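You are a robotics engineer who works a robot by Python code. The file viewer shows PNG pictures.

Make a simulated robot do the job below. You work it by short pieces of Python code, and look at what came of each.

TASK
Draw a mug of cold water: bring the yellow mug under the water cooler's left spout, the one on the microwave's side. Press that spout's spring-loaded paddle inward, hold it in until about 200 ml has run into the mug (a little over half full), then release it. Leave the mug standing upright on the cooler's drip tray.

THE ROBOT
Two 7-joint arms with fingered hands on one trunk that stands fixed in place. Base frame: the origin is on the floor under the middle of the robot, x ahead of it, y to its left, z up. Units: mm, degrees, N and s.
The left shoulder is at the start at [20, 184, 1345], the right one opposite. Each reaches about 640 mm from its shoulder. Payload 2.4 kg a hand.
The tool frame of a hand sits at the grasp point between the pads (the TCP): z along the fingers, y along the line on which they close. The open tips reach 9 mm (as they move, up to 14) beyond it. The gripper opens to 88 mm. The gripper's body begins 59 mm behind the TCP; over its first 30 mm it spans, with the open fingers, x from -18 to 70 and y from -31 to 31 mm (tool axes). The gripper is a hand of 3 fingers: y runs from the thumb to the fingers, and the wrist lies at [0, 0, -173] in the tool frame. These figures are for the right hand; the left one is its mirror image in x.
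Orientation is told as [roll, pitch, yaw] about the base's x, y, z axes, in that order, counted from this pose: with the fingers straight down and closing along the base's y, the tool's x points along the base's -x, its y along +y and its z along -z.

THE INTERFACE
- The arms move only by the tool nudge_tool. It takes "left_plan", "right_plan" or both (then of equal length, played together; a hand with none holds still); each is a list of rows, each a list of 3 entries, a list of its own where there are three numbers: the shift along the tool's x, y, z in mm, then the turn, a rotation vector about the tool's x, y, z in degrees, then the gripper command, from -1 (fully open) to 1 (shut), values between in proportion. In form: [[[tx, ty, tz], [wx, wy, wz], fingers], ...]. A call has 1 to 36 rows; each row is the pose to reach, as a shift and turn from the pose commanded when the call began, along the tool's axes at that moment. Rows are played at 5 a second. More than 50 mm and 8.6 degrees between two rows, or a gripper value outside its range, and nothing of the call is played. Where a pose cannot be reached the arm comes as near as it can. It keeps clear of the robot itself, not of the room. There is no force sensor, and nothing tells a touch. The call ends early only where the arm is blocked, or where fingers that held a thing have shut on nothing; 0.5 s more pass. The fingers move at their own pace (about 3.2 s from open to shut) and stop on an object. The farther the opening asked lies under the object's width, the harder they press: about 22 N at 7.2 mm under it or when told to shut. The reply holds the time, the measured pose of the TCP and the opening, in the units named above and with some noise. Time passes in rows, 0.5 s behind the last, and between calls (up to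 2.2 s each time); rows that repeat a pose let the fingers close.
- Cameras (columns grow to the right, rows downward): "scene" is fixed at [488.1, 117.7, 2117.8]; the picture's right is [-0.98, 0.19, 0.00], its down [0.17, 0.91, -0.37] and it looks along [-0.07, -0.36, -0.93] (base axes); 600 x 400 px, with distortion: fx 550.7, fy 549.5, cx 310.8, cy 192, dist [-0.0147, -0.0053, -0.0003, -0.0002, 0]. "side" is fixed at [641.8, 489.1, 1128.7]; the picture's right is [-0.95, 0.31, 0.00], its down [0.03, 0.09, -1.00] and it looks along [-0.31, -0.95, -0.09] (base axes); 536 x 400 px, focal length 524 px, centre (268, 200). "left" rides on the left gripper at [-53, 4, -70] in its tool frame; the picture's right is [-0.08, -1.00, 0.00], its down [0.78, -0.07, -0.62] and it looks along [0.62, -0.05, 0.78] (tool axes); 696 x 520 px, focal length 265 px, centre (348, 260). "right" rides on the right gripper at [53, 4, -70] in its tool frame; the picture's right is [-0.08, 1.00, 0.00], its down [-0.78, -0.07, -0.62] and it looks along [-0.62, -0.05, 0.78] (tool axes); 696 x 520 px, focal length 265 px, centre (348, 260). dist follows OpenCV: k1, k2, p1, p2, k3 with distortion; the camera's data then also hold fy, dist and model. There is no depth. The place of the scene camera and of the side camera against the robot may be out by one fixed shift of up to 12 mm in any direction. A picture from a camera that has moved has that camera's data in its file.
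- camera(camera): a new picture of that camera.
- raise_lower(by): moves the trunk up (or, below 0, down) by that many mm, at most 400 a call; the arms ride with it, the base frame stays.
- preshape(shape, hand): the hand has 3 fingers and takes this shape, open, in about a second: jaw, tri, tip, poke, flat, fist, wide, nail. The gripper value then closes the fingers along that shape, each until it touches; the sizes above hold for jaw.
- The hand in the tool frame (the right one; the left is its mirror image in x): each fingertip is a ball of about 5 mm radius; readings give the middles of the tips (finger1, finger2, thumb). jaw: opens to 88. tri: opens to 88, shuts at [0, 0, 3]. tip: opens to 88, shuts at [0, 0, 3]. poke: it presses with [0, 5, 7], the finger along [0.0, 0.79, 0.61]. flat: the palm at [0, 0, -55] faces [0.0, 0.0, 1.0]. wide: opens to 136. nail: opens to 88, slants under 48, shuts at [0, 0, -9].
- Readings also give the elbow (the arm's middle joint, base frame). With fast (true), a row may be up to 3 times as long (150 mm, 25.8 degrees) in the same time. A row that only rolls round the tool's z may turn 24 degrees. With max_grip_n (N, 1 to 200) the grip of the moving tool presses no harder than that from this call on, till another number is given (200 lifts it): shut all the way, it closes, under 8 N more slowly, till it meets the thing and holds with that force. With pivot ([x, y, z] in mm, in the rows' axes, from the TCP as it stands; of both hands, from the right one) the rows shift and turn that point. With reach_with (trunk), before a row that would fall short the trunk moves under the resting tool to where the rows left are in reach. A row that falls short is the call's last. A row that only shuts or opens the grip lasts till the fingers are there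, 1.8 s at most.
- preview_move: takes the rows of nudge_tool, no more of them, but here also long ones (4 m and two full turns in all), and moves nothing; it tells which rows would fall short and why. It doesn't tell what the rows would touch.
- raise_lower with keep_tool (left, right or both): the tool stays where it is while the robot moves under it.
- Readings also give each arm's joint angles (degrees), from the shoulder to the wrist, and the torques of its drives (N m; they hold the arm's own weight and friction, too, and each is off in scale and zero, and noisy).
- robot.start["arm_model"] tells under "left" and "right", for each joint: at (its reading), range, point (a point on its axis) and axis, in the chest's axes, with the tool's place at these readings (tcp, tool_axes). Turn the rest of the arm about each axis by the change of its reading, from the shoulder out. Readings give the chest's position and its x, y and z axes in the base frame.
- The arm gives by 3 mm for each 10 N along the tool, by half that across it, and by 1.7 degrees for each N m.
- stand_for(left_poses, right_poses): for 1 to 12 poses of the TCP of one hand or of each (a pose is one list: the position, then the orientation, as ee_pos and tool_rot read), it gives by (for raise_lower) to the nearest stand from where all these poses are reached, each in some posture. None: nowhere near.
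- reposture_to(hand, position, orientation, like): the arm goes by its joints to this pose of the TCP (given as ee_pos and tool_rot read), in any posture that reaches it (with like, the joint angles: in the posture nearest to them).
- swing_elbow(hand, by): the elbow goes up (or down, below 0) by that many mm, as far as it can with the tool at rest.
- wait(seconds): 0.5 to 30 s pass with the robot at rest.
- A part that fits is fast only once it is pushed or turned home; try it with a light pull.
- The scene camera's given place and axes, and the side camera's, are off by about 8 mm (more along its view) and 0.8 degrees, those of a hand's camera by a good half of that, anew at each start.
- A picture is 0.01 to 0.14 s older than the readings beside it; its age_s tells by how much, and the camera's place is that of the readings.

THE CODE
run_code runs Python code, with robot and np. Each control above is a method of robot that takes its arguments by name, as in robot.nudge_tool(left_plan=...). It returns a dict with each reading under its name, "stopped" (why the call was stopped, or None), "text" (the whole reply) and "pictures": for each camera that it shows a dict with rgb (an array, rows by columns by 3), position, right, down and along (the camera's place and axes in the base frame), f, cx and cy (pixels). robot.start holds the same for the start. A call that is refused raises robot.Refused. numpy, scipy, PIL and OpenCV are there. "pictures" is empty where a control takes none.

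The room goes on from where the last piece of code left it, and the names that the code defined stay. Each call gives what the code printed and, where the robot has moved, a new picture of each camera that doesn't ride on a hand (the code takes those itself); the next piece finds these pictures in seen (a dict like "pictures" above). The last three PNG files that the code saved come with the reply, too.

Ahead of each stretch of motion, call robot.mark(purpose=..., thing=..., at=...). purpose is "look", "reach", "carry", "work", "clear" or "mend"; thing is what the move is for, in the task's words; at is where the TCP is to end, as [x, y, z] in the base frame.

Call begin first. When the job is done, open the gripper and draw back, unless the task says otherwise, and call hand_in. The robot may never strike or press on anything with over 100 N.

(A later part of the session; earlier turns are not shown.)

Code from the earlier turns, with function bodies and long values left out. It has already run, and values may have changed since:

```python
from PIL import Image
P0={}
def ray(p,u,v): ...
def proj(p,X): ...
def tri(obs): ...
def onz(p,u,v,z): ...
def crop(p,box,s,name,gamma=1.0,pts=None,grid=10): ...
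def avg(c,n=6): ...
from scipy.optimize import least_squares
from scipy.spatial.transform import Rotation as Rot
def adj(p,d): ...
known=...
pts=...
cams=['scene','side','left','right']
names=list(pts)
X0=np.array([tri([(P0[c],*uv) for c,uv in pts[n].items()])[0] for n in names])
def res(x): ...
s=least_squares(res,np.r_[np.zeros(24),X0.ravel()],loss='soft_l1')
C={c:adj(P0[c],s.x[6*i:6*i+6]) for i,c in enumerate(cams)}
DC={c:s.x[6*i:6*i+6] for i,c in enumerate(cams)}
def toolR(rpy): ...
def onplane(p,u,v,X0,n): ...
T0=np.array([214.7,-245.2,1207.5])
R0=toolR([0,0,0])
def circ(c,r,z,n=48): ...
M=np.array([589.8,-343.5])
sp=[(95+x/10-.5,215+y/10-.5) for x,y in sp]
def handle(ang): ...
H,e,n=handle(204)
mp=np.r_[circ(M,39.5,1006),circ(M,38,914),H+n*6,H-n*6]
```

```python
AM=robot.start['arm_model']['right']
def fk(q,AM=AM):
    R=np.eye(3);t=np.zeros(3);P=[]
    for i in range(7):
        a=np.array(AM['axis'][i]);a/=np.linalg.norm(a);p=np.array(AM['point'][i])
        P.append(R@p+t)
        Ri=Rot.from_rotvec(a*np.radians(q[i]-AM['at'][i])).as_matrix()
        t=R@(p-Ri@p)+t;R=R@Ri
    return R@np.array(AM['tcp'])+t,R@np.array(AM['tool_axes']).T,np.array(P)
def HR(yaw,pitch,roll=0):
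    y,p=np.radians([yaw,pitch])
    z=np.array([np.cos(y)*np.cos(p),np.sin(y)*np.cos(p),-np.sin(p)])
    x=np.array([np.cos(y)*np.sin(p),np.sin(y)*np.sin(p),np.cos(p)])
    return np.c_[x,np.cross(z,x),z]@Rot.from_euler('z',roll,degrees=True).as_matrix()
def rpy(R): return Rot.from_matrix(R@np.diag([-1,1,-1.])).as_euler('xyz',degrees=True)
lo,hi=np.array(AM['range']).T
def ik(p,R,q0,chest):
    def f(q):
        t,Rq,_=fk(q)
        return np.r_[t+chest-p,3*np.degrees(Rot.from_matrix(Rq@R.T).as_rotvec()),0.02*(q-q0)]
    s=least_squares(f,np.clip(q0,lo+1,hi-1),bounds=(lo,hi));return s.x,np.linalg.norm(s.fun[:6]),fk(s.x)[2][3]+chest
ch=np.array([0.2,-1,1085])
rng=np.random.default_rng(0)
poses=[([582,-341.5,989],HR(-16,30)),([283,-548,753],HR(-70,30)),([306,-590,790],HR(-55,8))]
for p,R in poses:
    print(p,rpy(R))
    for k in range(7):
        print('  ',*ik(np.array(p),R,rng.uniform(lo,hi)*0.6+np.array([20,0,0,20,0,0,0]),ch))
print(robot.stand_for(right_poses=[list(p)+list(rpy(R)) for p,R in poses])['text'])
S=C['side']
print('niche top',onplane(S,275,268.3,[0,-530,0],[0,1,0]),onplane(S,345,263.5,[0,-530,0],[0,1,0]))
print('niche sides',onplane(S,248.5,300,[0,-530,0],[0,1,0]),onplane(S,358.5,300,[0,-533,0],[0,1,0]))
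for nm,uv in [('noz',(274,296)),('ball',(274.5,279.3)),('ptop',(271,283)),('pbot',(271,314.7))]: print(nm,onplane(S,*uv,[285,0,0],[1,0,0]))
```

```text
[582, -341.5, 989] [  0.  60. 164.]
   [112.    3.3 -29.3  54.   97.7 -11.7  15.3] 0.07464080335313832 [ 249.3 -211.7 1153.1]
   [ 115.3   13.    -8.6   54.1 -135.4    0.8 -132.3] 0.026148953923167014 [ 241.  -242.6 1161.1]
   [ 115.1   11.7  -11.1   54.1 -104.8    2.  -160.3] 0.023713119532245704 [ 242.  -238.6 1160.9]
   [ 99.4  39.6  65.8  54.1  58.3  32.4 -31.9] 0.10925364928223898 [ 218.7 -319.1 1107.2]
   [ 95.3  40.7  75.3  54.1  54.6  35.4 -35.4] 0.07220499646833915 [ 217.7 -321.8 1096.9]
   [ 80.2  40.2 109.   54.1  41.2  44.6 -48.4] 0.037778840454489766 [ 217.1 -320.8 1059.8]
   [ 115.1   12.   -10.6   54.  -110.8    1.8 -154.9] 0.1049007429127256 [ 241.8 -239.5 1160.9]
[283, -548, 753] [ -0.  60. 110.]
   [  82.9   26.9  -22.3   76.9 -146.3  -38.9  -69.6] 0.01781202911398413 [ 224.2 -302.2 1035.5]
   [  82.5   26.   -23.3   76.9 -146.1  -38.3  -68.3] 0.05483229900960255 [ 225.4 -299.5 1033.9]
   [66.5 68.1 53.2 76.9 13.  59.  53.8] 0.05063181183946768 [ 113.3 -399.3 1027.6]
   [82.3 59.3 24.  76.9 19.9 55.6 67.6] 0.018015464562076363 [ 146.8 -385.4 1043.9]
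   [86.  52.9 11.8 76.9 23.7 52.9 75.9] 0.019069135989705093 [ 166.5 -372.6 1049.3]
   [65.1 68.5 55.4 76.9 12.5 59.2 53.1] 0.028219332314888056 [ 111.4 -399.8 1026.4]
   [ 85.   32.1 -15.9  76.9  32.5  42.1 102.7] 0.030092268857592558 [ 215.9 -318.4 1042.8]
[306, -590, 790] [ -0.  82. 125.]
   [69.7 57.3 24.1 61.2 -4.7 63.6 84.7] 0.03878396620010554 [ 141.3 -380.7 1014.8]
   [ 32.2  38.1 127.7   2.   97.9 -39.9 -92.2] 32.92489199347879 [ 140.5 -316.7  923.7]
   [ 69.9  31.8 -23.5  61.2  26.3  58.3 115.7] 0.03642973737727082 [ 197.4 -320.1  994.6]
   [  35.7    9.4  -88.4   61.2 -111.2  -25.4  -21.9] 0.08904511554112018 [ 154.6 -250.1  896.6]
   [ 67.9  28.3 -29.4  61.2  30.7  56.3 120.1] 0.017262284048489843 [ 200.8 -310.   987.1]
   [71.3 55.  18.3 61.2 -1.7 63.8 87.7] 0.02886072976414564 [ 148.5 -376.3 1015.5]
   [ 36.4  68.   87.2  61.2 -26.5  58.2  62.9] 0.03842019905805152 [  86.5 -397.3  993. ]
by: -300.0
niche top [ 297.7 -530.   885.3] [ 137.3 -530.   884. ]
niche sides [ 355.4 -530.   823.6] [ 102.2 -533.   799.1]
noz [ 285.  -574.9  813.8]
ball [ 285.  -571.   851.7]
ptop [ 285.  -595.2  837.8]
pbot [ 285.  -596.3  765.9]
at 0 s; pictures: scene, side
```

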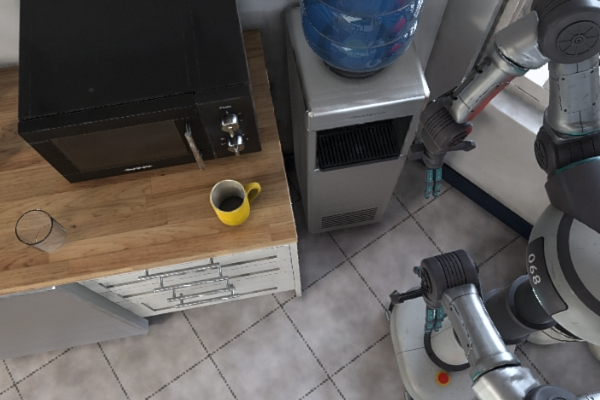

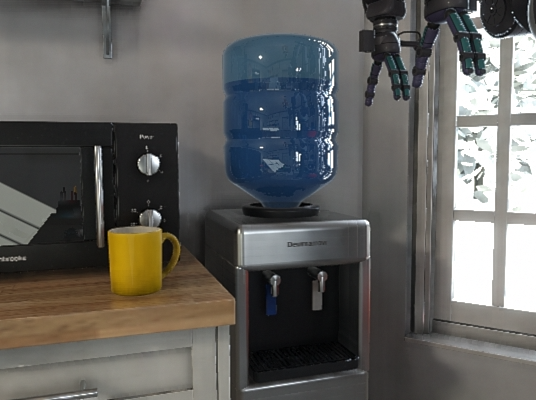

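```python
for nm,uv,x in [('thb',(560,155),276),('fb',(662,72),284.4),('thpip',(503,315),276),('fpip',(728,222),284.4),('thdip',(474,430),276),('fdip',(760,345),284.4)]:
    X=onplane(S,340+uv[0]/6-.5,uv[1]/6-.5,[x,0,0],[1,0,0]);print(nm,R0.T@(X-[276.2,-15.3,1207.9]))
H,e,n=handle(199.5); prof=np.c_[(H-[*M,0])@e,H[:,2]]; print(prof.T)
prof=np.r_[[[39,997]],prof]
tt=np.linspace(0,len(prof)-1,60);pf=np.c_[np.interp(tt,range(len(prof)),prof[:,0]),np.interp(tt,range(len(prof)),prof[:,1])]
HP=np.array([[*(M+e[:2]*r+n[:2]*w),z-(1.5 if abs(w)>6 else 0)] for r,z in pf for w in (-7.5,-4,0,4,7.5)])
crop(C['right'],(275,295,345,375),12,'c.png',0.8,np.r_[H+n*7,H-n*7])
def segd(P,a,b):
    a=np.array(a,float);b=np.array(b,float);t=np.clip((P-a)@(b-a)/((b-a)@(b-a)),0,1);return np.linalg.norm(P-a-np.outer(t,b-a),axis=1)
def clear(T,R):
    P=(HP-T)@R
    ch=[(22,-63),(33,-35),(40,-15),(44,3)]
    d=min(segd(P,(-8.5,*ch[i]),(-8.5,*ch[i+1])).min() for i in range(3))-8.5
    q=np.abs(P-[0,0,-75])-[12,25,13];dp=(np.linalg.norm(np.maximum(q,0),axis=1)-6).min()
    q=np.abs(P-[-30,0,-91])-[13,15,18];db=(np.linalg.norm(np.maximum(q,0),axis=1)).min()
    return d,dp,db
for yaw in (-10,0,5,10):
  for p in (28,32,36):
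    for z in (986,990):
        R=HR(yaw,p);h=np.array([np.cos(np.radians(yaw)),np.sin(np.radians(yaw))])
        T=np.r_[M-7*h,z];w=T-173*R[:,2]
        print(yaw,p,z,np.array(clear(T,R)),round(np.linalg.norm(w-[19.9,-185.2,1075])))
```

```text
thb [  0.2 -20.9 -57.6]
fb [ -8.2  20.1 -61.8]
thpip [  0.2 -38.2 -31.2]
fpip [ -8.2  38.8 -32.3]
thdip [  0.2 -47.2 -10.6]
fdip [ -8.2  47.8 -10.2]
[[ 44.5  52.4  61.2  68.2  73.4  75.9  74.4  68.1  59.7  50.6  42.6]
 [998.8 998.6 995.6 989.2 980.4 970.3 958.9 946.4 935.2 928.3 923.8]]
-10 28 986 [-8.2  8.8 25.8] 433
-10 28 990 [-6.4 11.8 27.5] 433
-10 32 986 [-7.5 11.  27.4] 439
-10 32 990 [-4.5 14.3 29.3] 439
-10 36 986 [-5.6 13.4 29.1] 446
-10 36 990 [-2.6 17.  31.4] 446
0 28 986 [-3.5  6.3 19.4] 440
0 28 990 [-0.8  9.4 21.2] 440
0 32 986 [-1.6  8.8 21.5] 445
0 32 990 [ 1.2 12.4 23.6] 445
0 36 986 [ 0.4 11.9 23.8] 452
0 36 990 [ 3.2 15.7 26.1] 452
5 28 986 [-0.1  5.5 18.1] 445
5 28 990 [ 2.4  8.8 20. ] 445
5 32 986 [ 1.8  8.3 20.5] 451
5 32 990 [ 4.3 12.  22.6] 451
5 36 986 [ 3.7 11.5 22.7] 457
5 36 990 [ 6.3 15.3 25. ] 457
10 28 986 [ 3.6  5.  17.4] 453
10 28 990 [ 5.9  8.4 19.2] 453
10 32 986 [ 5.4  8.  19.7] 458
10 32 990 [ 7.7 11.8 21.8] 458
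10 36 986 [ 7.2 11.3 22. ] 463
10 36 990 [ 9.6 15.  24.3] 464
at 0 s; pictures: c.png
```

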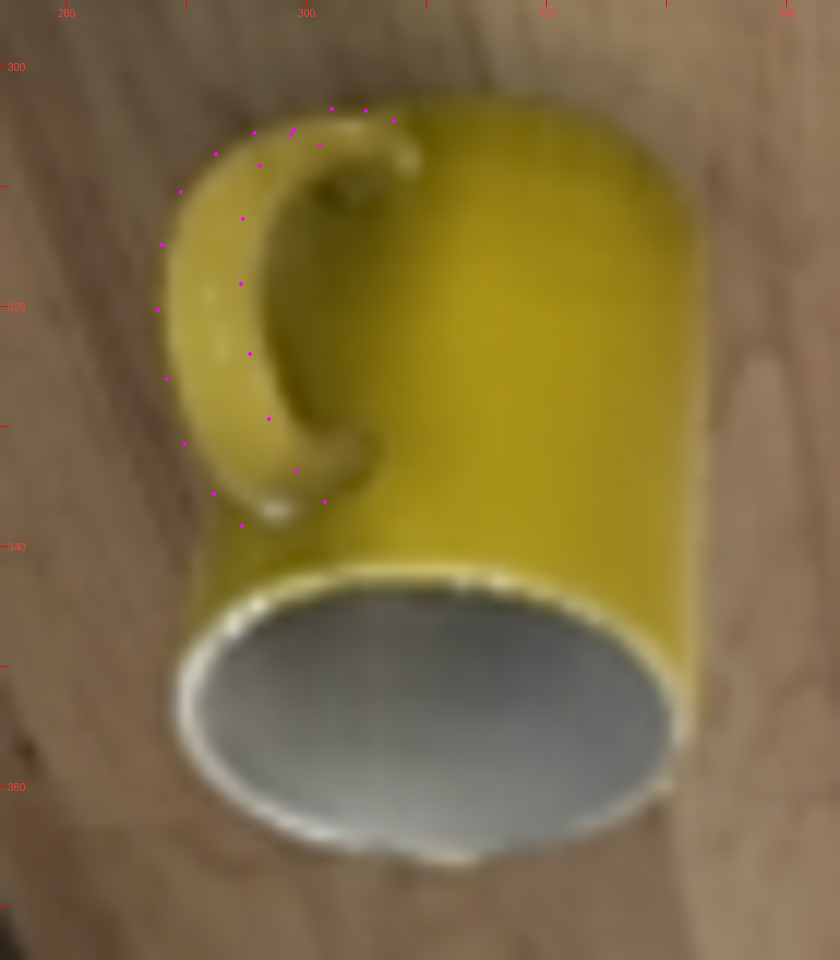

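```python
print('knob',tri([(C['side'],150,218),(C['scene'],236,151)]),tri([(C['side'],149,164),(C['scene'],231,131),(C['right'],251,349)]))
print('mw corner',onz(C['scene'],260,150,920))
RG=HR(7,28);TG=np.r_[M-7*RG[:2,2]/np.linalg.norm(RG[:2,2]),988]
TP=TG-70*RG[:,2];print(TG,TP,rpy(RG))
ch=np.array([0.2,-1,1064.5])
qP=ik(TP,RG,np.array([95,50,50,70,80,25,-30.]),ch);print(qP)
qG=ik(TG,RG,qP[0],ch);print(qG)
q=qG[0]
for p,R in [(TG+[-20,0,30],HR(5,28)),([450,-345,1020],HR(-20,28)),([360,-380,1010],HR(-40,28)),([300,-430,860],HR(-60,28)),([275,-460,770],HR(-70,28)),([283,-548,753],HR(-70,28)),([306,-590,790],HR(-55,8))]:
    r=ik(np.array(p),R,q,ch);q=r[0];print(r)
q0=np.array(robot.start['right_joint angles'])
for t in np.linspace(0,1,6):
    a=fk(q0+(qP[0]-q0)*t);print(a[0]+[0,0,1344.5],a[2][3]+[0,0,1344.5])
print(robot.stand_for(right_poses=[list(TG)+list(rpy(RG))])['text'])
```

```text
knob (array([ 556.6, -445.1, 1011.4]), [array([0.1, 0. ]), array([-0.1, -0. ])]) (array([ 546.7, -443. , 1073.1]), [array([ 6.1, 18.7]), array([6.1, 7.3]), array([-14.2,  31.3])])
mw corner [ 504.2 -483.5  920. ]
[ 582.9 -344.4  988. ] [ 521.5 -351.9 1020.9] [   0.   62. -173.]
(array([111.1,  62.1,  66.9,  74.7,  93.6,  26.7, -82.2]), np.float64(0.03706216111728795), array([ 148. , -385.3, 1103.2]))
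(array([  93.2,   43.5,   83.1,   42.3,  111.2,   27.8, -108.4]), np.float64(0.04743930689063678), array([ 211.1, -331.1, 1072.4]))
(array([102.3,  50.7,  75.5,  57.5,  97.6,  28.1, -88.3]), np.float64(0.02510300061756114), array([ 188.4, -354.4, 1094.9]))
(array([104. ,  72.3,  82. , 109.6,  39.7,  63.4, -20.3]), np.float64(0.03460456920958128), array([ 115.4, -405.2, 1084.8]))
(array([104.4,  84. ,  82. , 129.4,  33.4,  87.8,  -5.6]), np.float64(0.007425139655881029), array([  70. , -420.4, 1073.9]))
(array([ 82.4,  83. ,  64.8, 123.8,  11.4,  90.5,  30.2]), np.float64(0.012284729841868276), array([  70.7, -419.7, 1046.8]))
(array([ 67.6,  72. ,  60.8, 104.9,  11.1,  86.4,  50.7]), np.float64(0.007071889701410453), array([ 103.7, -405.6, 1016.5]))
(array([65.4, 72.5, 59.7, 82.1, 10.3, 63.3, 49.5]), np.float64(0.006732862094758326), array([  99.5, -406.5, 1013.7]))
(array([ 60.7,  70.6,  55.3,  68.5, -18.3,  62.2,  67.6]), np.float64(0.010853938733805033), array([  99.6, -403.7, 1002.9]))
[ 214.2 -244.6 1206.8] [  85.7 -270.6 1559.4]
[ 309.3 -159.5 1221.5] [ 123.7 -296.1 1530.7]
[ 402.9 -120.2 1271.3] [ 149.8 -320.3 1494.6]
[ 482.3 -156.2 1318.1] [ 162.5 -343.3 1455.2]
[ 525.4 -248.7 1326.3] [ 161.6 -364.8 1416.7]
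[ 521.3 -350.9 1300.9] [ 147.8 -384.3 1383.2]
by: None
at 0 s; pictures: scene, side
```

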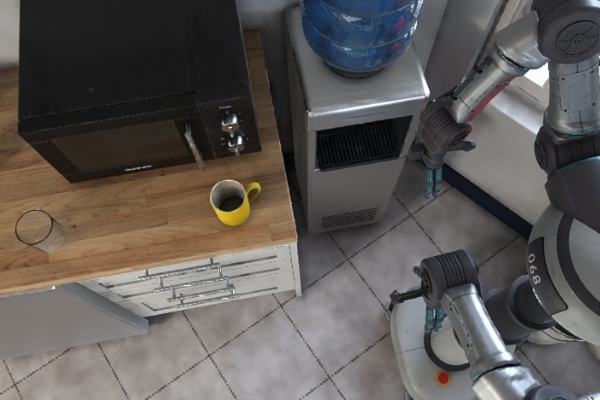

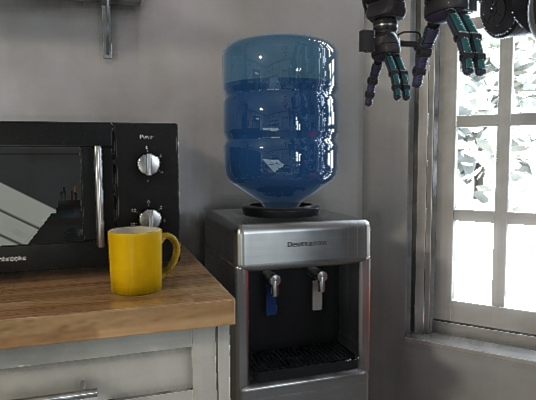

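```python
def row(T0,R0,T,R,g): return [list(map(float,R0.T@(np.array(T)-T0))),list(map(float,np.degrees(Rot.from_matrix(R0.T@R).as_rotvec()))),float(g)]
for yaw,p in [(7,28),(5,28),(3,28),(0,30),(-5,30),(7,24),(10,24)]:
    R=HR(yaw,p);T=np.r_[M-7*R[:2,2]/np.linalg.norm(R[:2,2]),988]
    print(yaw,p,round(np.linalg.norm(T-173*R[:,2]-[19.9,-185.2,1065])),robot.stand_for(right_poses=[list(T)+list(rpy(R))])['text'])
    up=np.array([0,0,280])
    rows=[row(T0,R0,[400,-300,1260],HR(0,55,-90),-1),row(T0,R0,T-70*R[:,2]+up,R,-1),row(T0,R0,T+up,R,-1)]
    print('   ',robot.preview_move(right_plan=rows)['text'])
```

```text
7 28 448 by: None
    every row is in reach
right fingertips at the last pose, as now bent (base frame): [[596.0, -392.0, 1273.0], [588.0, -393.0, 1259.0], [579.0, -294.0, 1267.0]]
5 28 445 by: None
    every row is in reach
right fingertips at the last pose, as now bent (base frame): [[594.0, -392.0, 1273.0], [587.0, -392.0, 1259.0], [581.0, -294.0, 1267.0]]
3 28 443 by: None
    every row is in reach
right fingertips at the last pose, as now bent (base frame): [[592.0, -392.0, 1273.0], [585.0, -392.0, 1259.0], [583.0, -293.0, 1267.0]]
0 30 442 by: None
    every row is in reach
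right fingertips at the last pose, as now bent (base frame): [[590.0, -392.0, 1273.0], [582.0, -392.0, 1259.0], [585.0, -293.0, 1266.0]]
-5 30 438 by: -300.0
    every row is in reach
right fingertips at the last pose, as now bent (base frame): [[586.0, -392.0, 1273.0], [578.0, -391.0, 1259.0], [589.0, -293.0, 1266.0]]
7 24 444 by: None
    every row is in reach
right fingertips at the last pose, as now bent (base frame): [[595.0, -392.0, 1274.0], [589.0, -393.0, 1259.0], [579.0, -294.0, 1267.0]]
10 24 448 by: None
    every row is in reach
right fingertips at the last pose, as now bent (base frame): [[598.0, -391.0, 1274.0], [592.0, -392.0, 1259.0], [577.0, -295.0, 1267.0]]
at 0 s; pictures: scene, side
```

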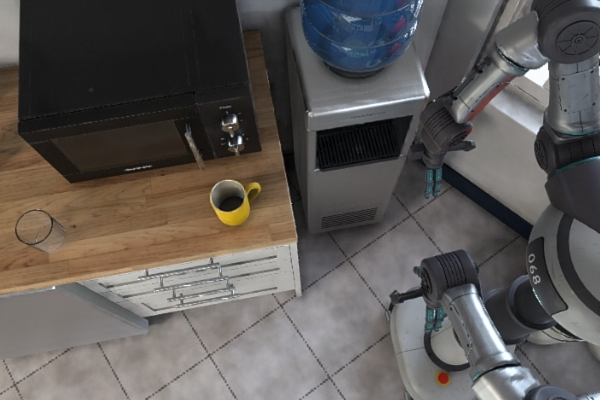

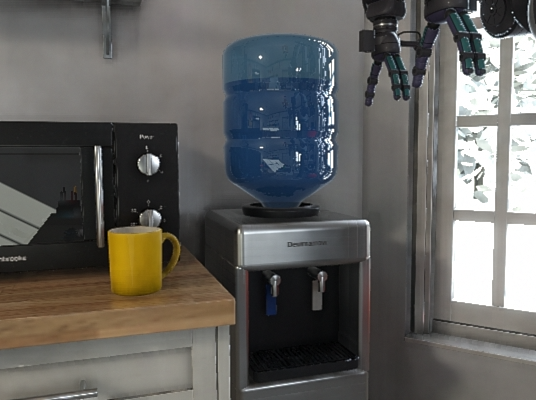

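```python
TP=np.array([512,-349,1032.])
robot.mark(purpose='reach',thing='yellow mug',at=[float(v) for v in TG])
r=robot.preshape(shape='wide',hand='right')
r=robot.reposture_to(hand='right',position=[float(v) for v in TP+[0,0,280]],orientation=[float(v) for v in rpy(RG)],like=[118,60,55,78,92,24,-72])
print(r['text'])
if r['stopped'] is None:
    r=robot.raise_lower(by=-280);print(r['text'])
P1=avg('right');Image.fromarray(P1['rgb']).save('a.png')
```

```text
time_s: 4.3
left_ee_pos: [276.5, -15.5, 1207.6]
left_tool_rot: [0.0, 0.0, 0.2]
left_opening: 87.9
left_shape: jaw
left_fingertips: [[-8.6, 48.6, 2.6], [7.9, 49.2, 2.3], [-0.5, -49.4, 3.4]]
left_joint angles: [117.7, 7.6, 69.2, 103.4, 114.6, 69.1, -3.9]
left_joint torques: [6.64, 1.34, 2.8, -1.24, -0.04, -0.04, -0.01]
left_elbow: [240.6, 193.4, 1449.5]
right_ee_pos: [511.6, -348.4, 1313.1]
right_tool_rot: [-0.4, 61.9, -173.2]
right_opening: 135.5
right_shape: wide
right_fingertips: [[8.9, 71.1, -13.0], [-8.5, 72.0, -13.1], [-0.4, -72.5, -14.9]]
right_joint angles: [120.6, 62.6, 56.4, 78.5, 95.7, 25.5, -79.9]
right_joint torques: [5.38, -2.26, 3.11, -0.21, 0.0, -0.25, 0.04]
right_elbow: [137.2, -385.5, 1402.9]
trunk travel left (down, up): [-559.0, 271.0]
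chest position: [0.3, -1.1, 1344.9]
chest axes: [[1.0, 0.0, -0.0003], [0.0, 1.0, 0.0001], [0.0003, -0.0001, 1.0]]
time_s: 8.2
left_ee_pos: [276.1, -16.6, 928.6]
left_tool_rot: [0.0, 0.0, 0.2]
left_opening: 87.9
left_shape: jaw
left_fingertips: [[-8.6, 48.6, 2.6], [7.9, 49.2, 2.3], [-0.5, -49.4, 3.4]]
left_joint angles: [118.0, 7.6, 69.3, 103.3, 114.9, 69.3, -4.0]
left_joint torques: [6.37, 1.04, 2.48, -1.01, -0.11, -0.08, 0.04]
left_elbow: [239.3, 190.7, 1168.4]
right_ee_pos: [511.7, -348.1, 1033.5]
right_tool_rot: [-0.5, 61.9, -173.4]
right_opening: 135.5
right_shape: wide
right_fingertips: [[8.9, 71.1, -13.0], [-8.5, 72.0, -13.1], [-0.4, -72.5, -14.9]]
right_joint angles: [120.4, 62.6, 56.8, 78.3, 95.9, 25.7, -80.2]
right_joint torques: [4.71, -2.19, 3.19, -0.09, -0.04, -0.35, 0.04]
right_elbow: [141.3, -390.1, 1118.8]
trunk travel left (down, up): [-279.0, 551.0]
chest position: [1.0, -0.7, 1065.2]
chest axes: [[1.0, 0.0, -0.0003], [0.0, 1.0, 0.0001], [0.0003, -0.0001, 1.0]]
at 8 s; pictures: scene, side, a.png
```

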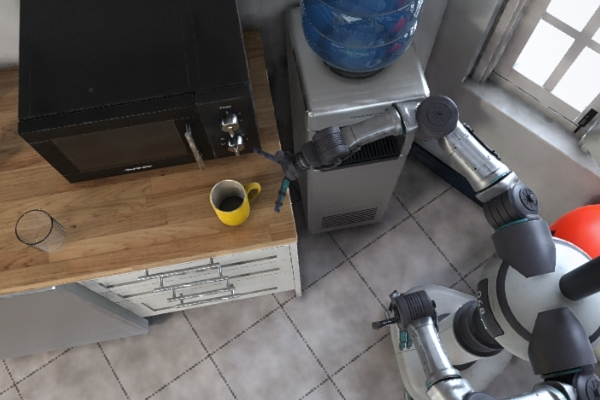

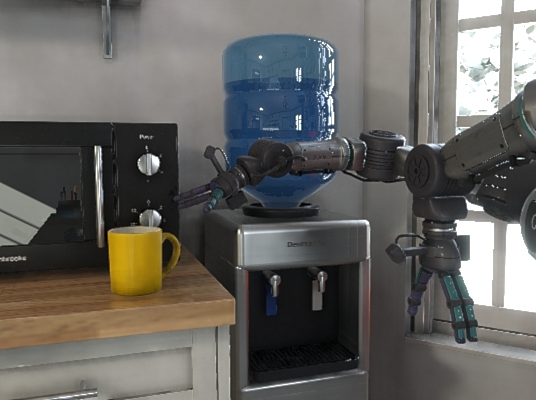

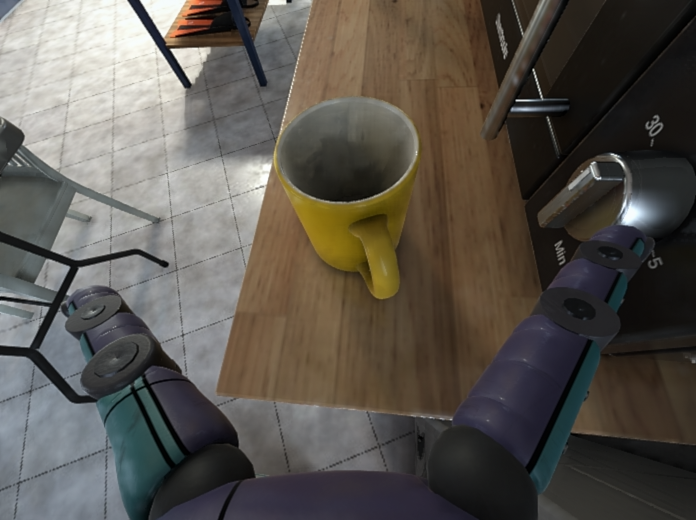

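```python
# hand camera correction expressed in camera axes
def camR(p): return np.c_[p['right'],p['down'],p['along']]
dR=np.r_[camR(P0['right']).T@DC['right'][:3],camR(P0['right']).T@DC['right'][3:]]
def hc(p,d=None):
    d=dR if d is None else d
    return adj(p,np.r_[camR(p)@d[:3],camR(p)@d[3:]])
T1=np.array([511.8,-348.4,1033.]);R1=toolR([-0.4,61.9,-173.3])
tips=[T1+R1@np.array(t) for t in r['right_fingertips']]
mp=np.r_[circ(M,39.5,1006),circ(M,38,914),H+n*7,H-n*7,tips]
crop(hc(P1),(255,80,445,310),5,'a.png',0.7,mp)
crop(hc(P1),(40,140,696,420),2,'b.png',0.7,mp,grid=20)
S1=adj(avg('side'),DC['side']);SC1=adj(avg('scene'),DC['scene'])
crop(S1,(150,125,310,235),7,'c.png',0.6,tips+[T1+R1@np.array([53,4,-70]),T1+R1@np.array([70,4,-59])])
print(R1.T@(P1['position']-T1))
```

```text
[ 53.2   4.2 -68.5]
at 8 s; pictures: a.png, b.png, c.png
```

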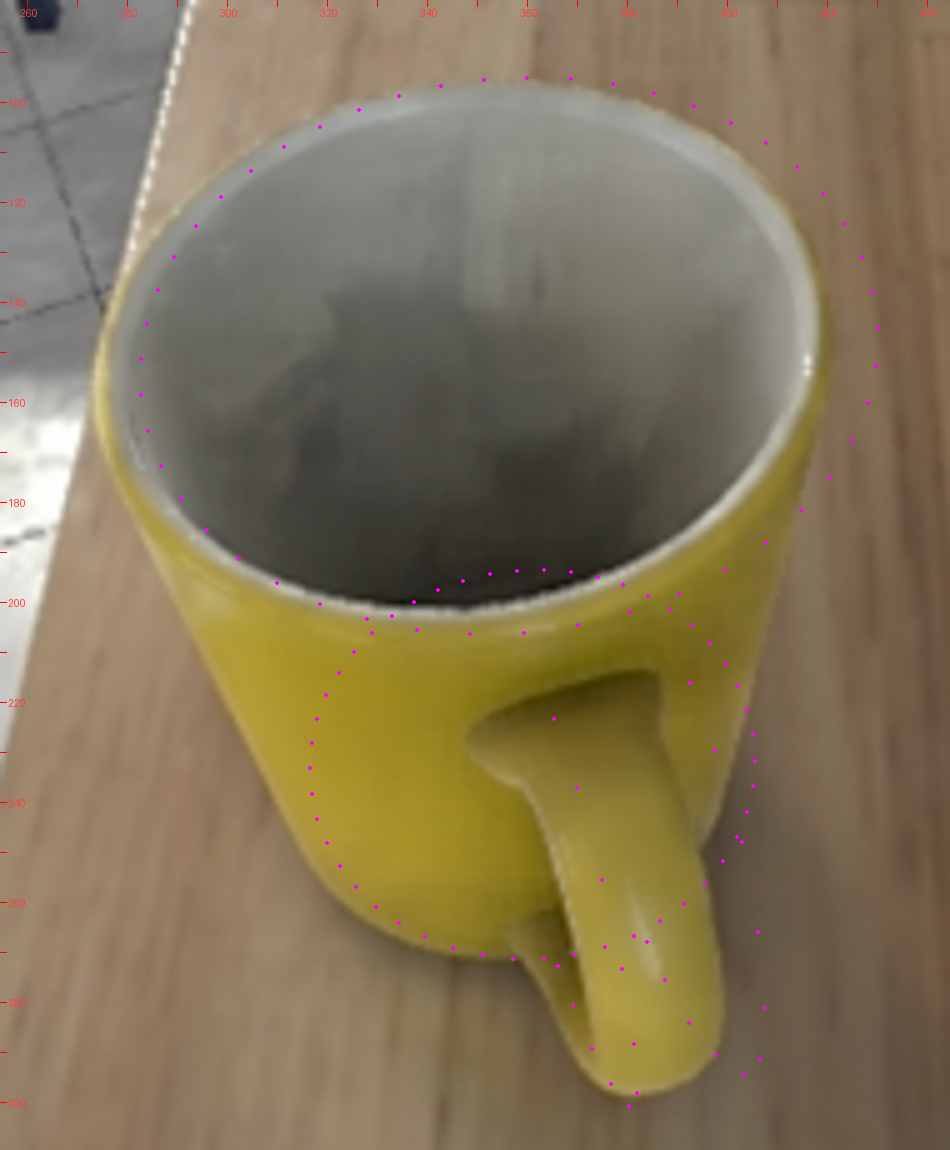

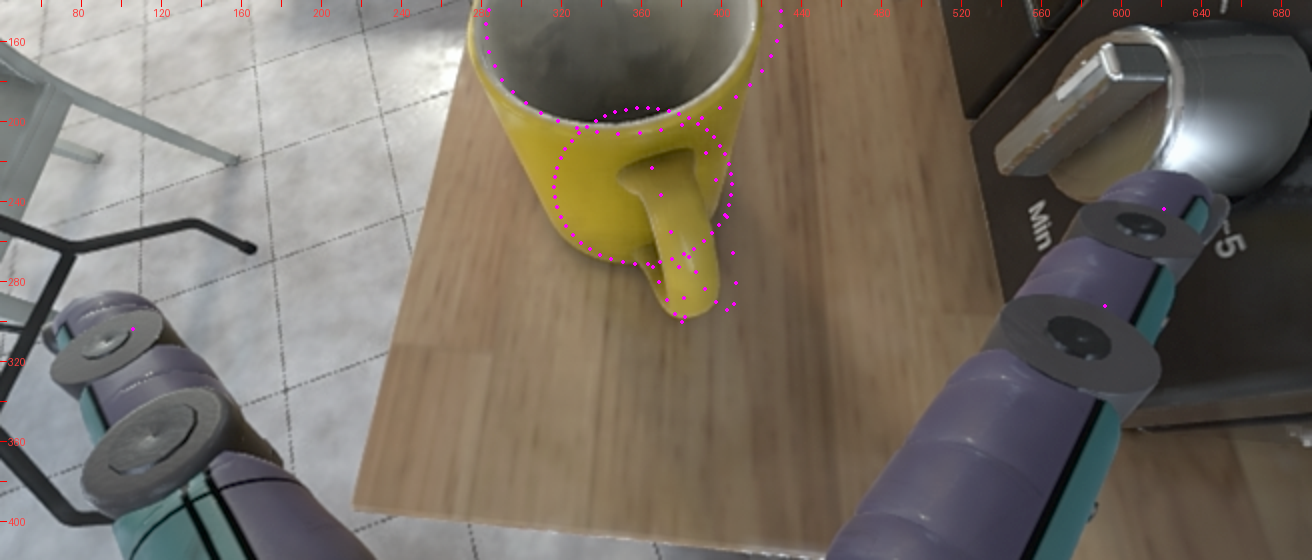

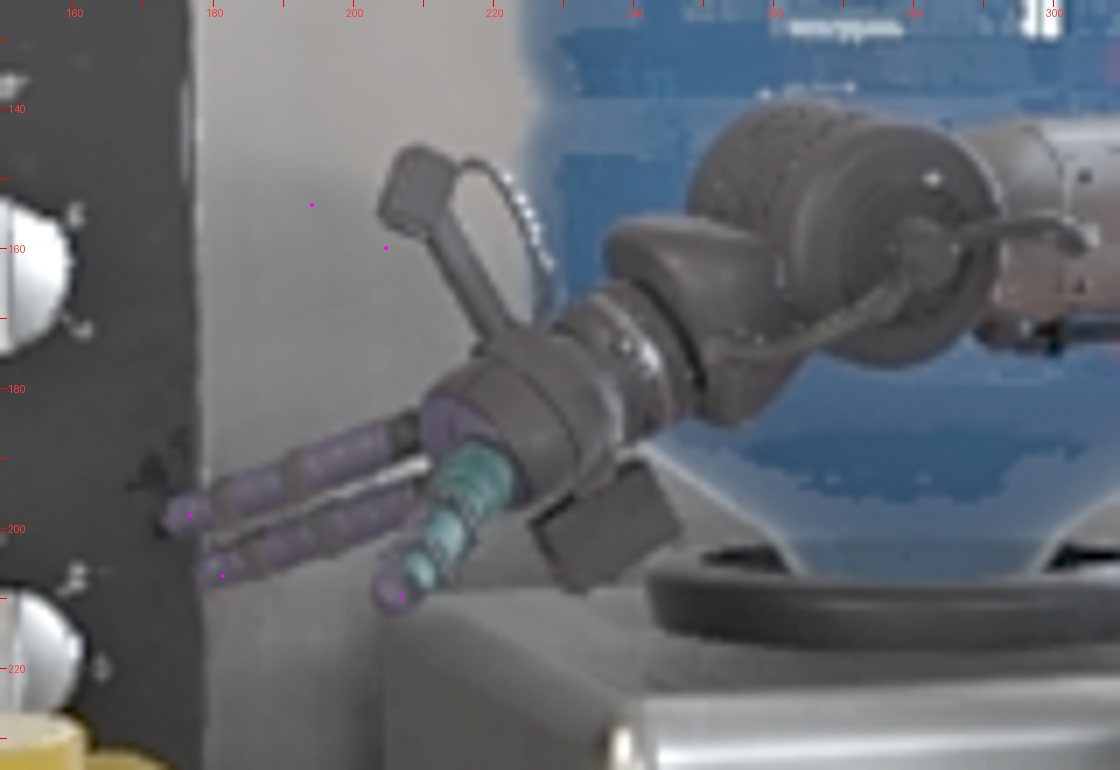

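```python
def cp(box,s,L): return [(box[0]+x/s-.5,box[1]+y/s-.5) for x,y in L]
def fitc(p,uv,z):
    X=np.array([onz(p,u,v,z)[:2] for u,v in uv])
    s=least_squares(lambda c:np.linalg.norm(X-c[:2],axis=1)-c[2],np.r_[X.mean(0),40]);return s.x,np.abs(s.fun).max()
top=cp((255,80),5,[(440,620),(300,598),(190,535),(120,440),(600,590),(720,530),(800,435),(820,330),(790,220),(718,147),(620,102),(500,87),(380,100),(262,148),(168,224),(115,310)])
out=cp((255,80),5,[(95,380),(110,305),(165,220),(260,145),(380,98),(500,85),(620,100),(720,145),(795,220),(828,320),(822,395)])
for z in (1004,1006,1008): print(z,fitc(hc(P1),top,z),fitc(hc(P1),out,z-1.5))
print('bottom',fitc(hc(P1),cp((255,80),5,[(310,865),(350,910),(420,945),(500,957),(710,835),(730,780)]),914))
print('corner',onz(hc(P1),217,395,909.5))
print('handle',onz(hc(P1),385,285,980)[:2],onz(hc(P1),368,221,996)[:2])
print('knob',tri([(S,150,218),(hc(P1),568,193)]))
```

```text
1004 (array([ 592. , -338.6,   39. ]), np.float64(0.7175602395296039)) (array([ 592.5, -338.1,   40.8]), np.float64(0.33911213536806883))
1006 (array([ 589.9, -339. ,   38.3]), np.float64(0.7043216135654191)) (array([ 590.5, -338.4,   40. ]), np.float64(0.33294107654911187))
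1008 (array([ 587.8, -339.3,   37.6]), np.float64(0.6910829878661957)) (array([ 588.4, -338.8,   39.3]), np.float64(0.32677001773887326))
bottom (array([ 590.9, -338.6,   39. ]), np.float64(0.20862909670543672))
corner [ 454.1 -250.8  909.5]
handle [ 520.3 -363.2] [ 548.6 -352.9]
knob (array([ 557. , -439.1, 1011.8]), [array([0.2, 0.2]), array([ 0.5, -0.9])])
at 8 s; pictures: none, as the robot has not moved
```

```python
from scipy.spatial.transform import Slerp
M=np.array([590.3,-339.3])
Tc=np.array([512.5,-348.5,1032.6]);Rc=RG.copy()
def brief(r): print({k:r[k] for k in ['time_s','stopped','right_ee_pos','right_tool_rot','right_opening','right_fingertips','right_joint angles','right_joint torques','right_elbow','chest position']})
def go(L,**kw):
    global Tc,Rc
    r=robot.nudge_tool(right_plan=[row(Tc,Rc,T,R,g) for T,R,g in L],**kw)
    Tc,Rc=np.array(L[-1][0],float),L[-1][1]
    brief(r)
    if r['stopped']: print(r['text'])
    return r
def line(T,R,g0,g1,n,Ta=None,Ra=None):
    Ta=Tc if Ta is None else np.array(Ta,float);Ra=Rc if Ra is None else Ra
    sl=Slerp([0,1],Rot.from_matrix([Ra,R]));o=[]
    for i in range(1,n+1):
        t=i/n;s=0.5*t+0.5*(3*t*t-2*t**3)
        o.append((Ta+(np.array(T)-Ta)*s,sl(min(s,1)).as_matrix(),g0+(g1-g0)*t))
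    return o
TG=np.r_[M-6*RG[:2,2]/np.linalg.norm(RG[:2,2]),987.5]
r=go(line(TG,RG,-0.9,-0.52,6))
P2=avg('right');Image.fromarray(P2['rgb']).save('a.png')
crop(adj(avg('side'),DC['side']),(95,160,255,305),6,'b.png',0.6)
```

```text
{'time_s': 9.9, 'stopped': None, 'right_ee_pos': [582.3, -341.2, 988.0], 'right_tool_rot': [-0.5, 61.9, -173.4], 'right_opening': 114.5, 'right_fingertips': [[8.2, 71.2, -11.5], [-7.6, 71.7, -10.7], [-0.1, -57.9, -1.8]], 'right_joint angles': [96.9, 43.6, 73.9, 44.3, 118.1, 25.0, -108.4], 'right_joint torques': [7.32, -0.03, 2.07, -0.03, 0.01, -0.35, 0.04], 'right_elbow': [210.1, -333.0, 1080.0], 'chest position': [0.9, -0.8, 1065.3]}
at 10 s; pictures: scene, side, a.png, b.png
```

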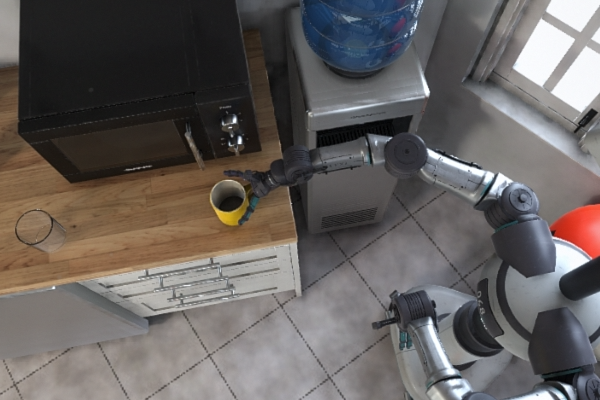

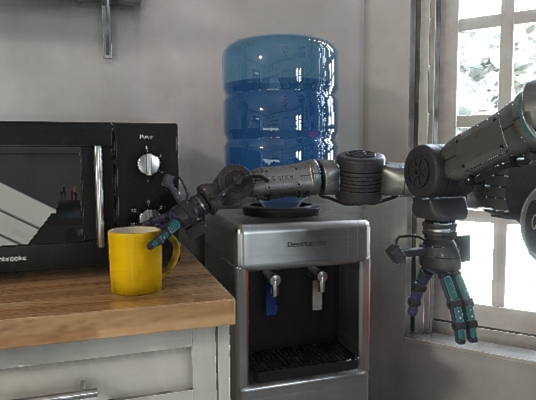

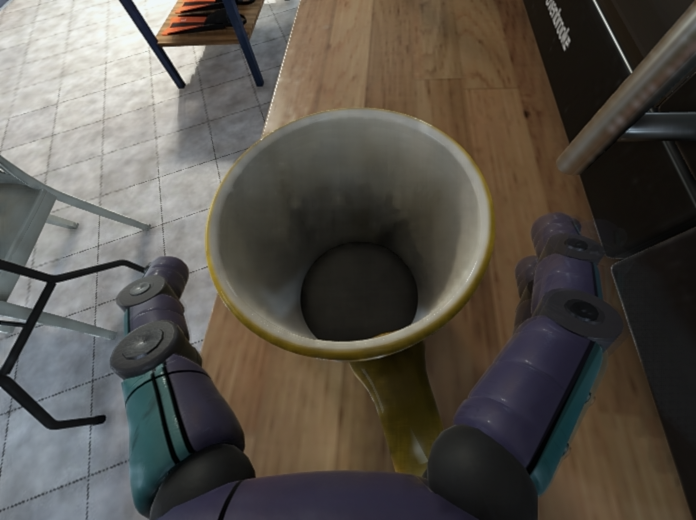

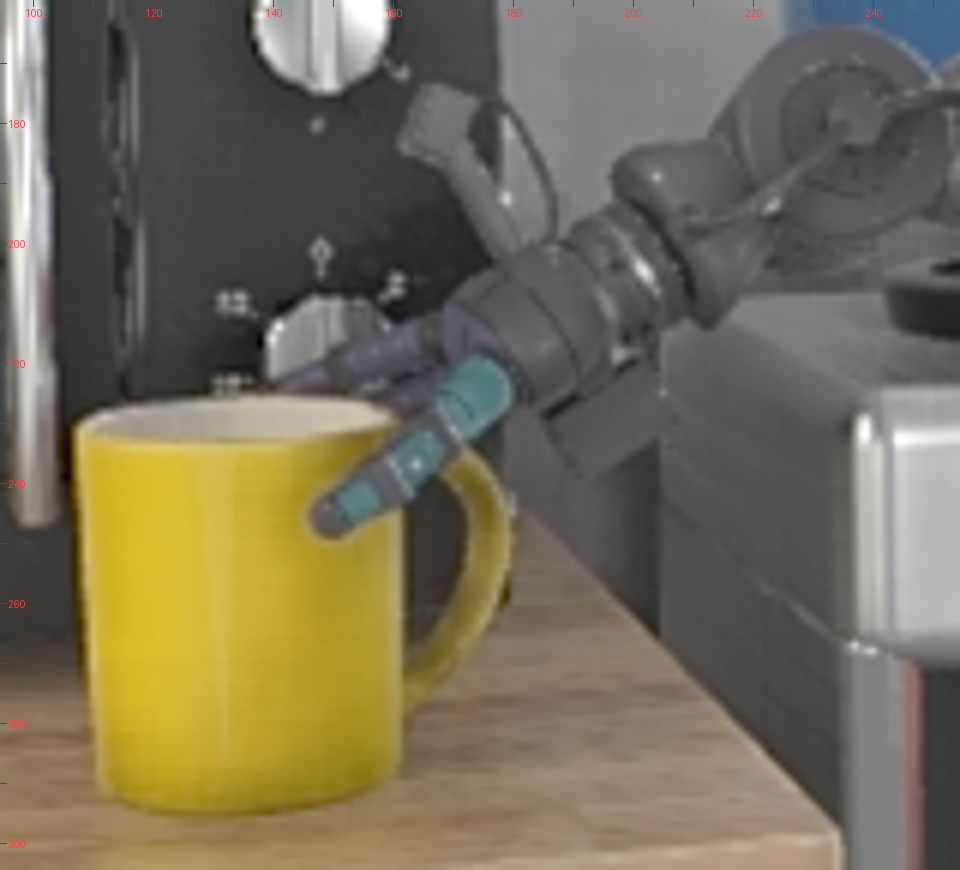

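```python
H2=hc(P2)
crop(H2,(195,95,505,375),4,'a.png',0.55)
out2=[(206,245),(209,215),(221,185),(245,153),(290,121),(355,107.5),(420,120),(465,151),(487,185),(495,225),(491,260)]
for z in (1003,1004.5,1006): print(z,fitc(H2,out2,z))
print(P2['position'],RG.T@(P2['position']-TG))
```

```text
1003 (array([ 591.2, -340.9,   41.1]), np.float64(0.3958304490946105))
1004.5 (array([ 590.1, -341.1,   40.2]), np.float64(0.38658987157180746))
1006 (array([ 589.1, -341.3,   39.2]), np.float64(0.37734929425131725))
[ 546.8 -349.7 1067.1] [ 52.2   5.1 -71.3]
at 10 s; pictures: a.png
```

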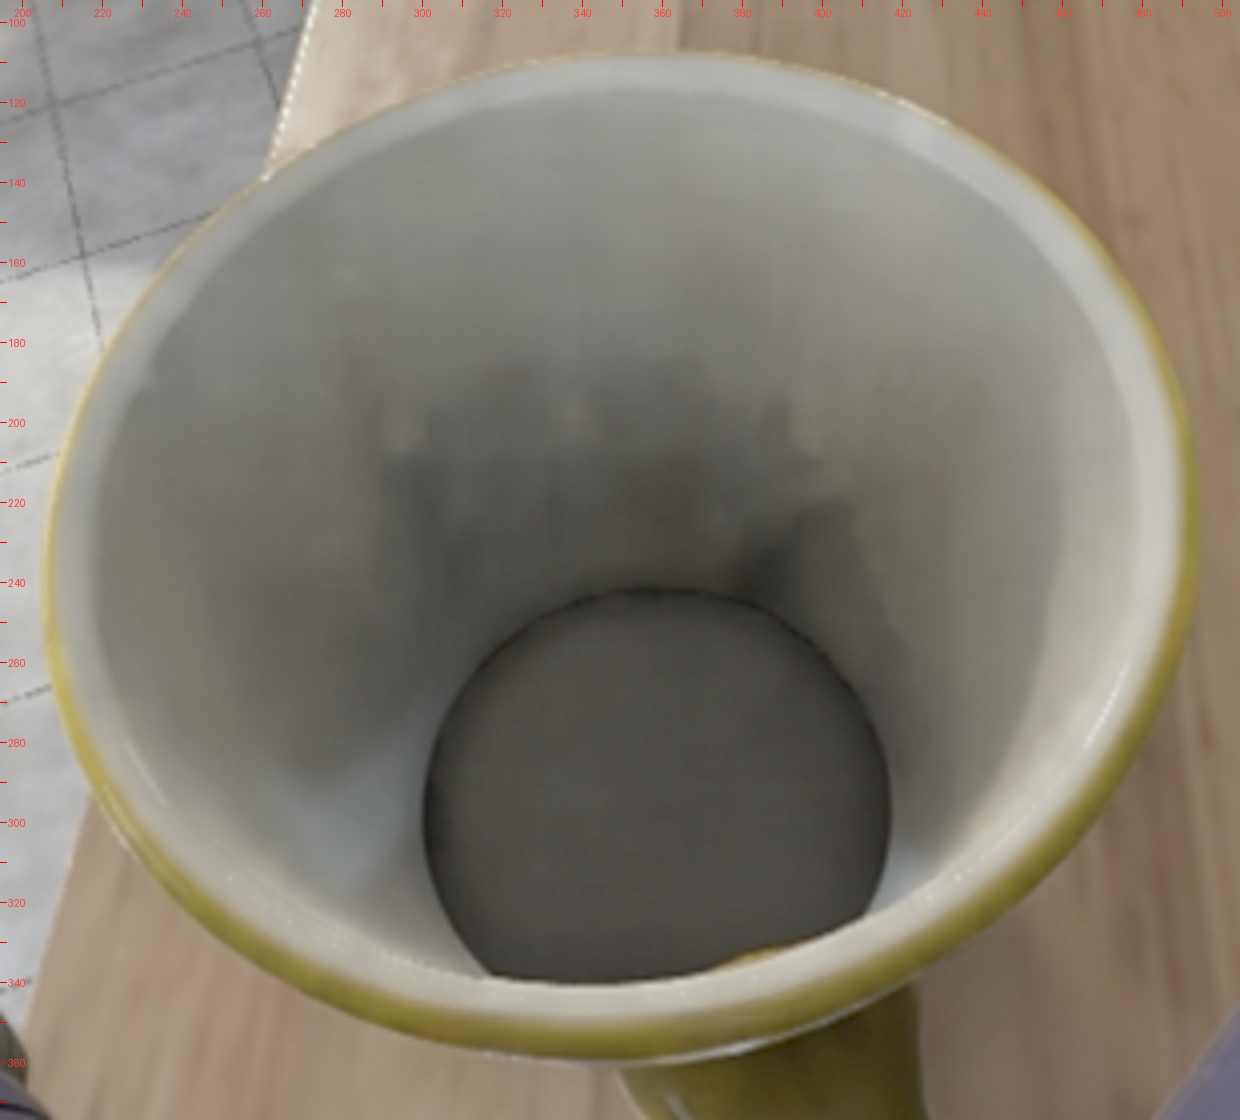

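```python
bot2=cp((195,95),4,[(490,972),(445,905),(423,810),(437,730),(480,665),(560,608),(655,587),(750,603),(830,658),(878,735),(892,815),(880,880),(862,915)])
inn2=cp((195,95),4,[(95,560),(110,470),(165,345),(290,205),(450,120),(640,89),(830,112),(1000,220),(1110,380),(1138,500)])
for z in (912,916,920,924): print(z,fitc(H2,bot2,z))
for z in (1001,1002,1003): print(z,fitc(H2,inn2,z))
TG2=TG+[1.5,-0.5,0]
r=go([(TG2,RG,-0.3)]+[(TG2,RG,1)]*2)
P3=avg('right');Image.fromarray(P3['rgb']).save('a.png')
crop(adj(avg('side'),DC['side']),(95,160,255,305),6,'b.png',0.6)
```

```text
912 (array([ 591.6, -340.6,   35.3]), np.float64(0.4301950928476046))
916 (array([ 590.4, -340.8,   34.4]), np.float64(0.4191114595365306))
920 (array([ 589.3, -341.1,   33.5]), np.float64(0.40802782627260825))
924 (array([ 588.1, -341.3,   32.5]), np.float64(0.3969441929011097))
1001 (array([ 592.2, -340.3,   38.2]), np.float64(0.6881808879966087))
1002 (array([ 591.5, -340.5,   37.6]), np.float64(0.677793906674836))
1003 (array([ 590.9, -340.6,   37. ]), np.float64(0.6674069250235206))
{'time_s': 12.6, 'stopped': None, 'right_ee_pos': [582.7, -340.7, 987.0], 'right_tool_rot': [-0.6, 61.8, -173.3], 'right_opening': 70.8, 'right_fingertips': [[8.0, 41.5, 4.2], [-8.1, 39.3, 4.3], [0.0, -41.9, 3.3]], 'right_joint angles': [96.3, 43.1, 74.8, 42.9, 118.7, 25.5, -109.7], 'right_joint torques': [7.26, -0.85, 2.48, -0.34, 0.09, -0.43, 0.01], 'right_elbow': [212.5, -326.5, 1081.1], 'chest position': [1.0, -0.8, 1065.3]}
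at 13 s; pictures: scene, side, a.png, b.png
```

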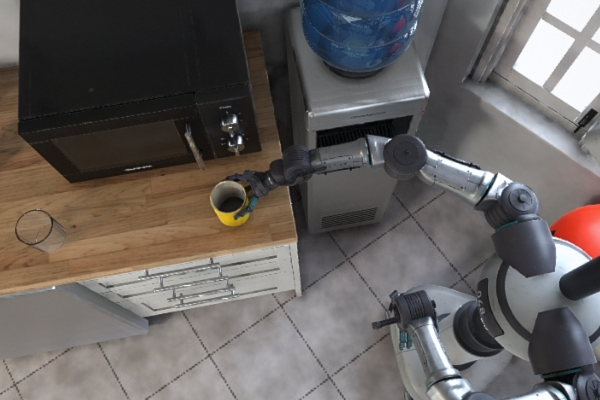

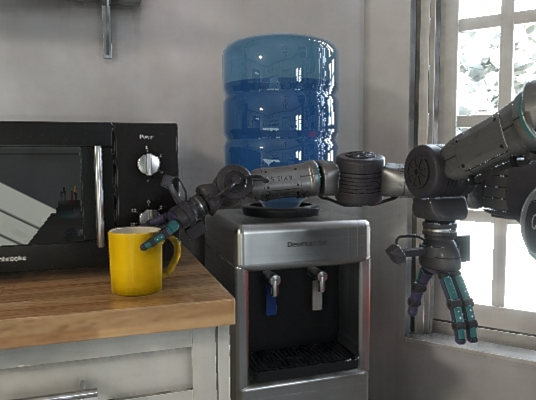

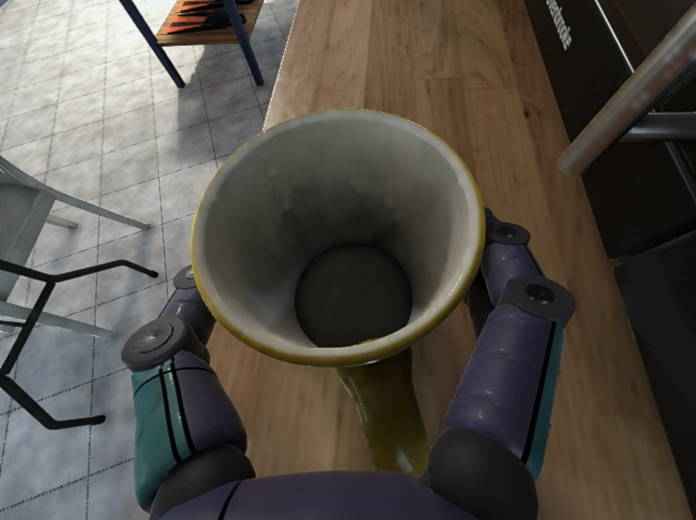

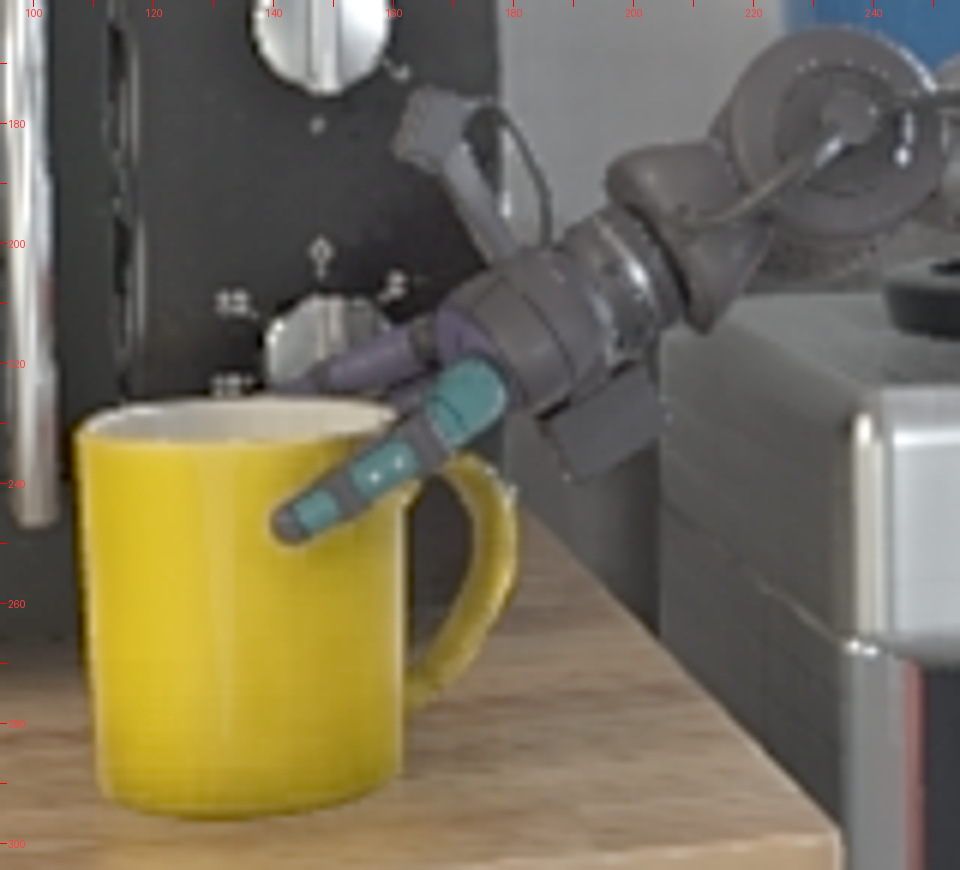

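```python
robot.mark(purpose='carry',thing='yellow mug',at=[283,-548,752])
L=[(TG2+d,HR(y,28),1) for d,y in [([-1,0,5],7),([-4,0,14],7),([-12,0,24],6),([-27,0,31],3),([-45,0,34],0)]]
r=go(L)
P4=avg('right');Image.fromarray(P4['rgb']).save('a.png')
crop(adj(avg('side'),DC['side']),(115,140,275,305),6,'b.png',0.6)
```

```text
{'time_s': 14.0, 'stopped': None, 'right_ee_pos': [541.3, -341.4, 1020.9], 'right_tool_rot': [-0.1, 62.0, 179.8], 'right_opening': 69.9, 'right_fingertips': [[8.0, 41.5, 4.2], [-8.1, 39.3, 4.3], [0.0, -41.9, 3.3]], 'right_joint angles': [121.4, 51.9, 45.9, 73.1, 82.6, 19.8, -55.0], 'right_joint torques': [7.81, -2.11, 4.27, -0.85, 0.0, -0.53, -0.07], 'right_elbow': [169.5, -362.9, 1135.1], 'chest position': [1.3, -0.9, 1065.3]}
at 14 s; pictures: scene, side, a.png, b.png
```

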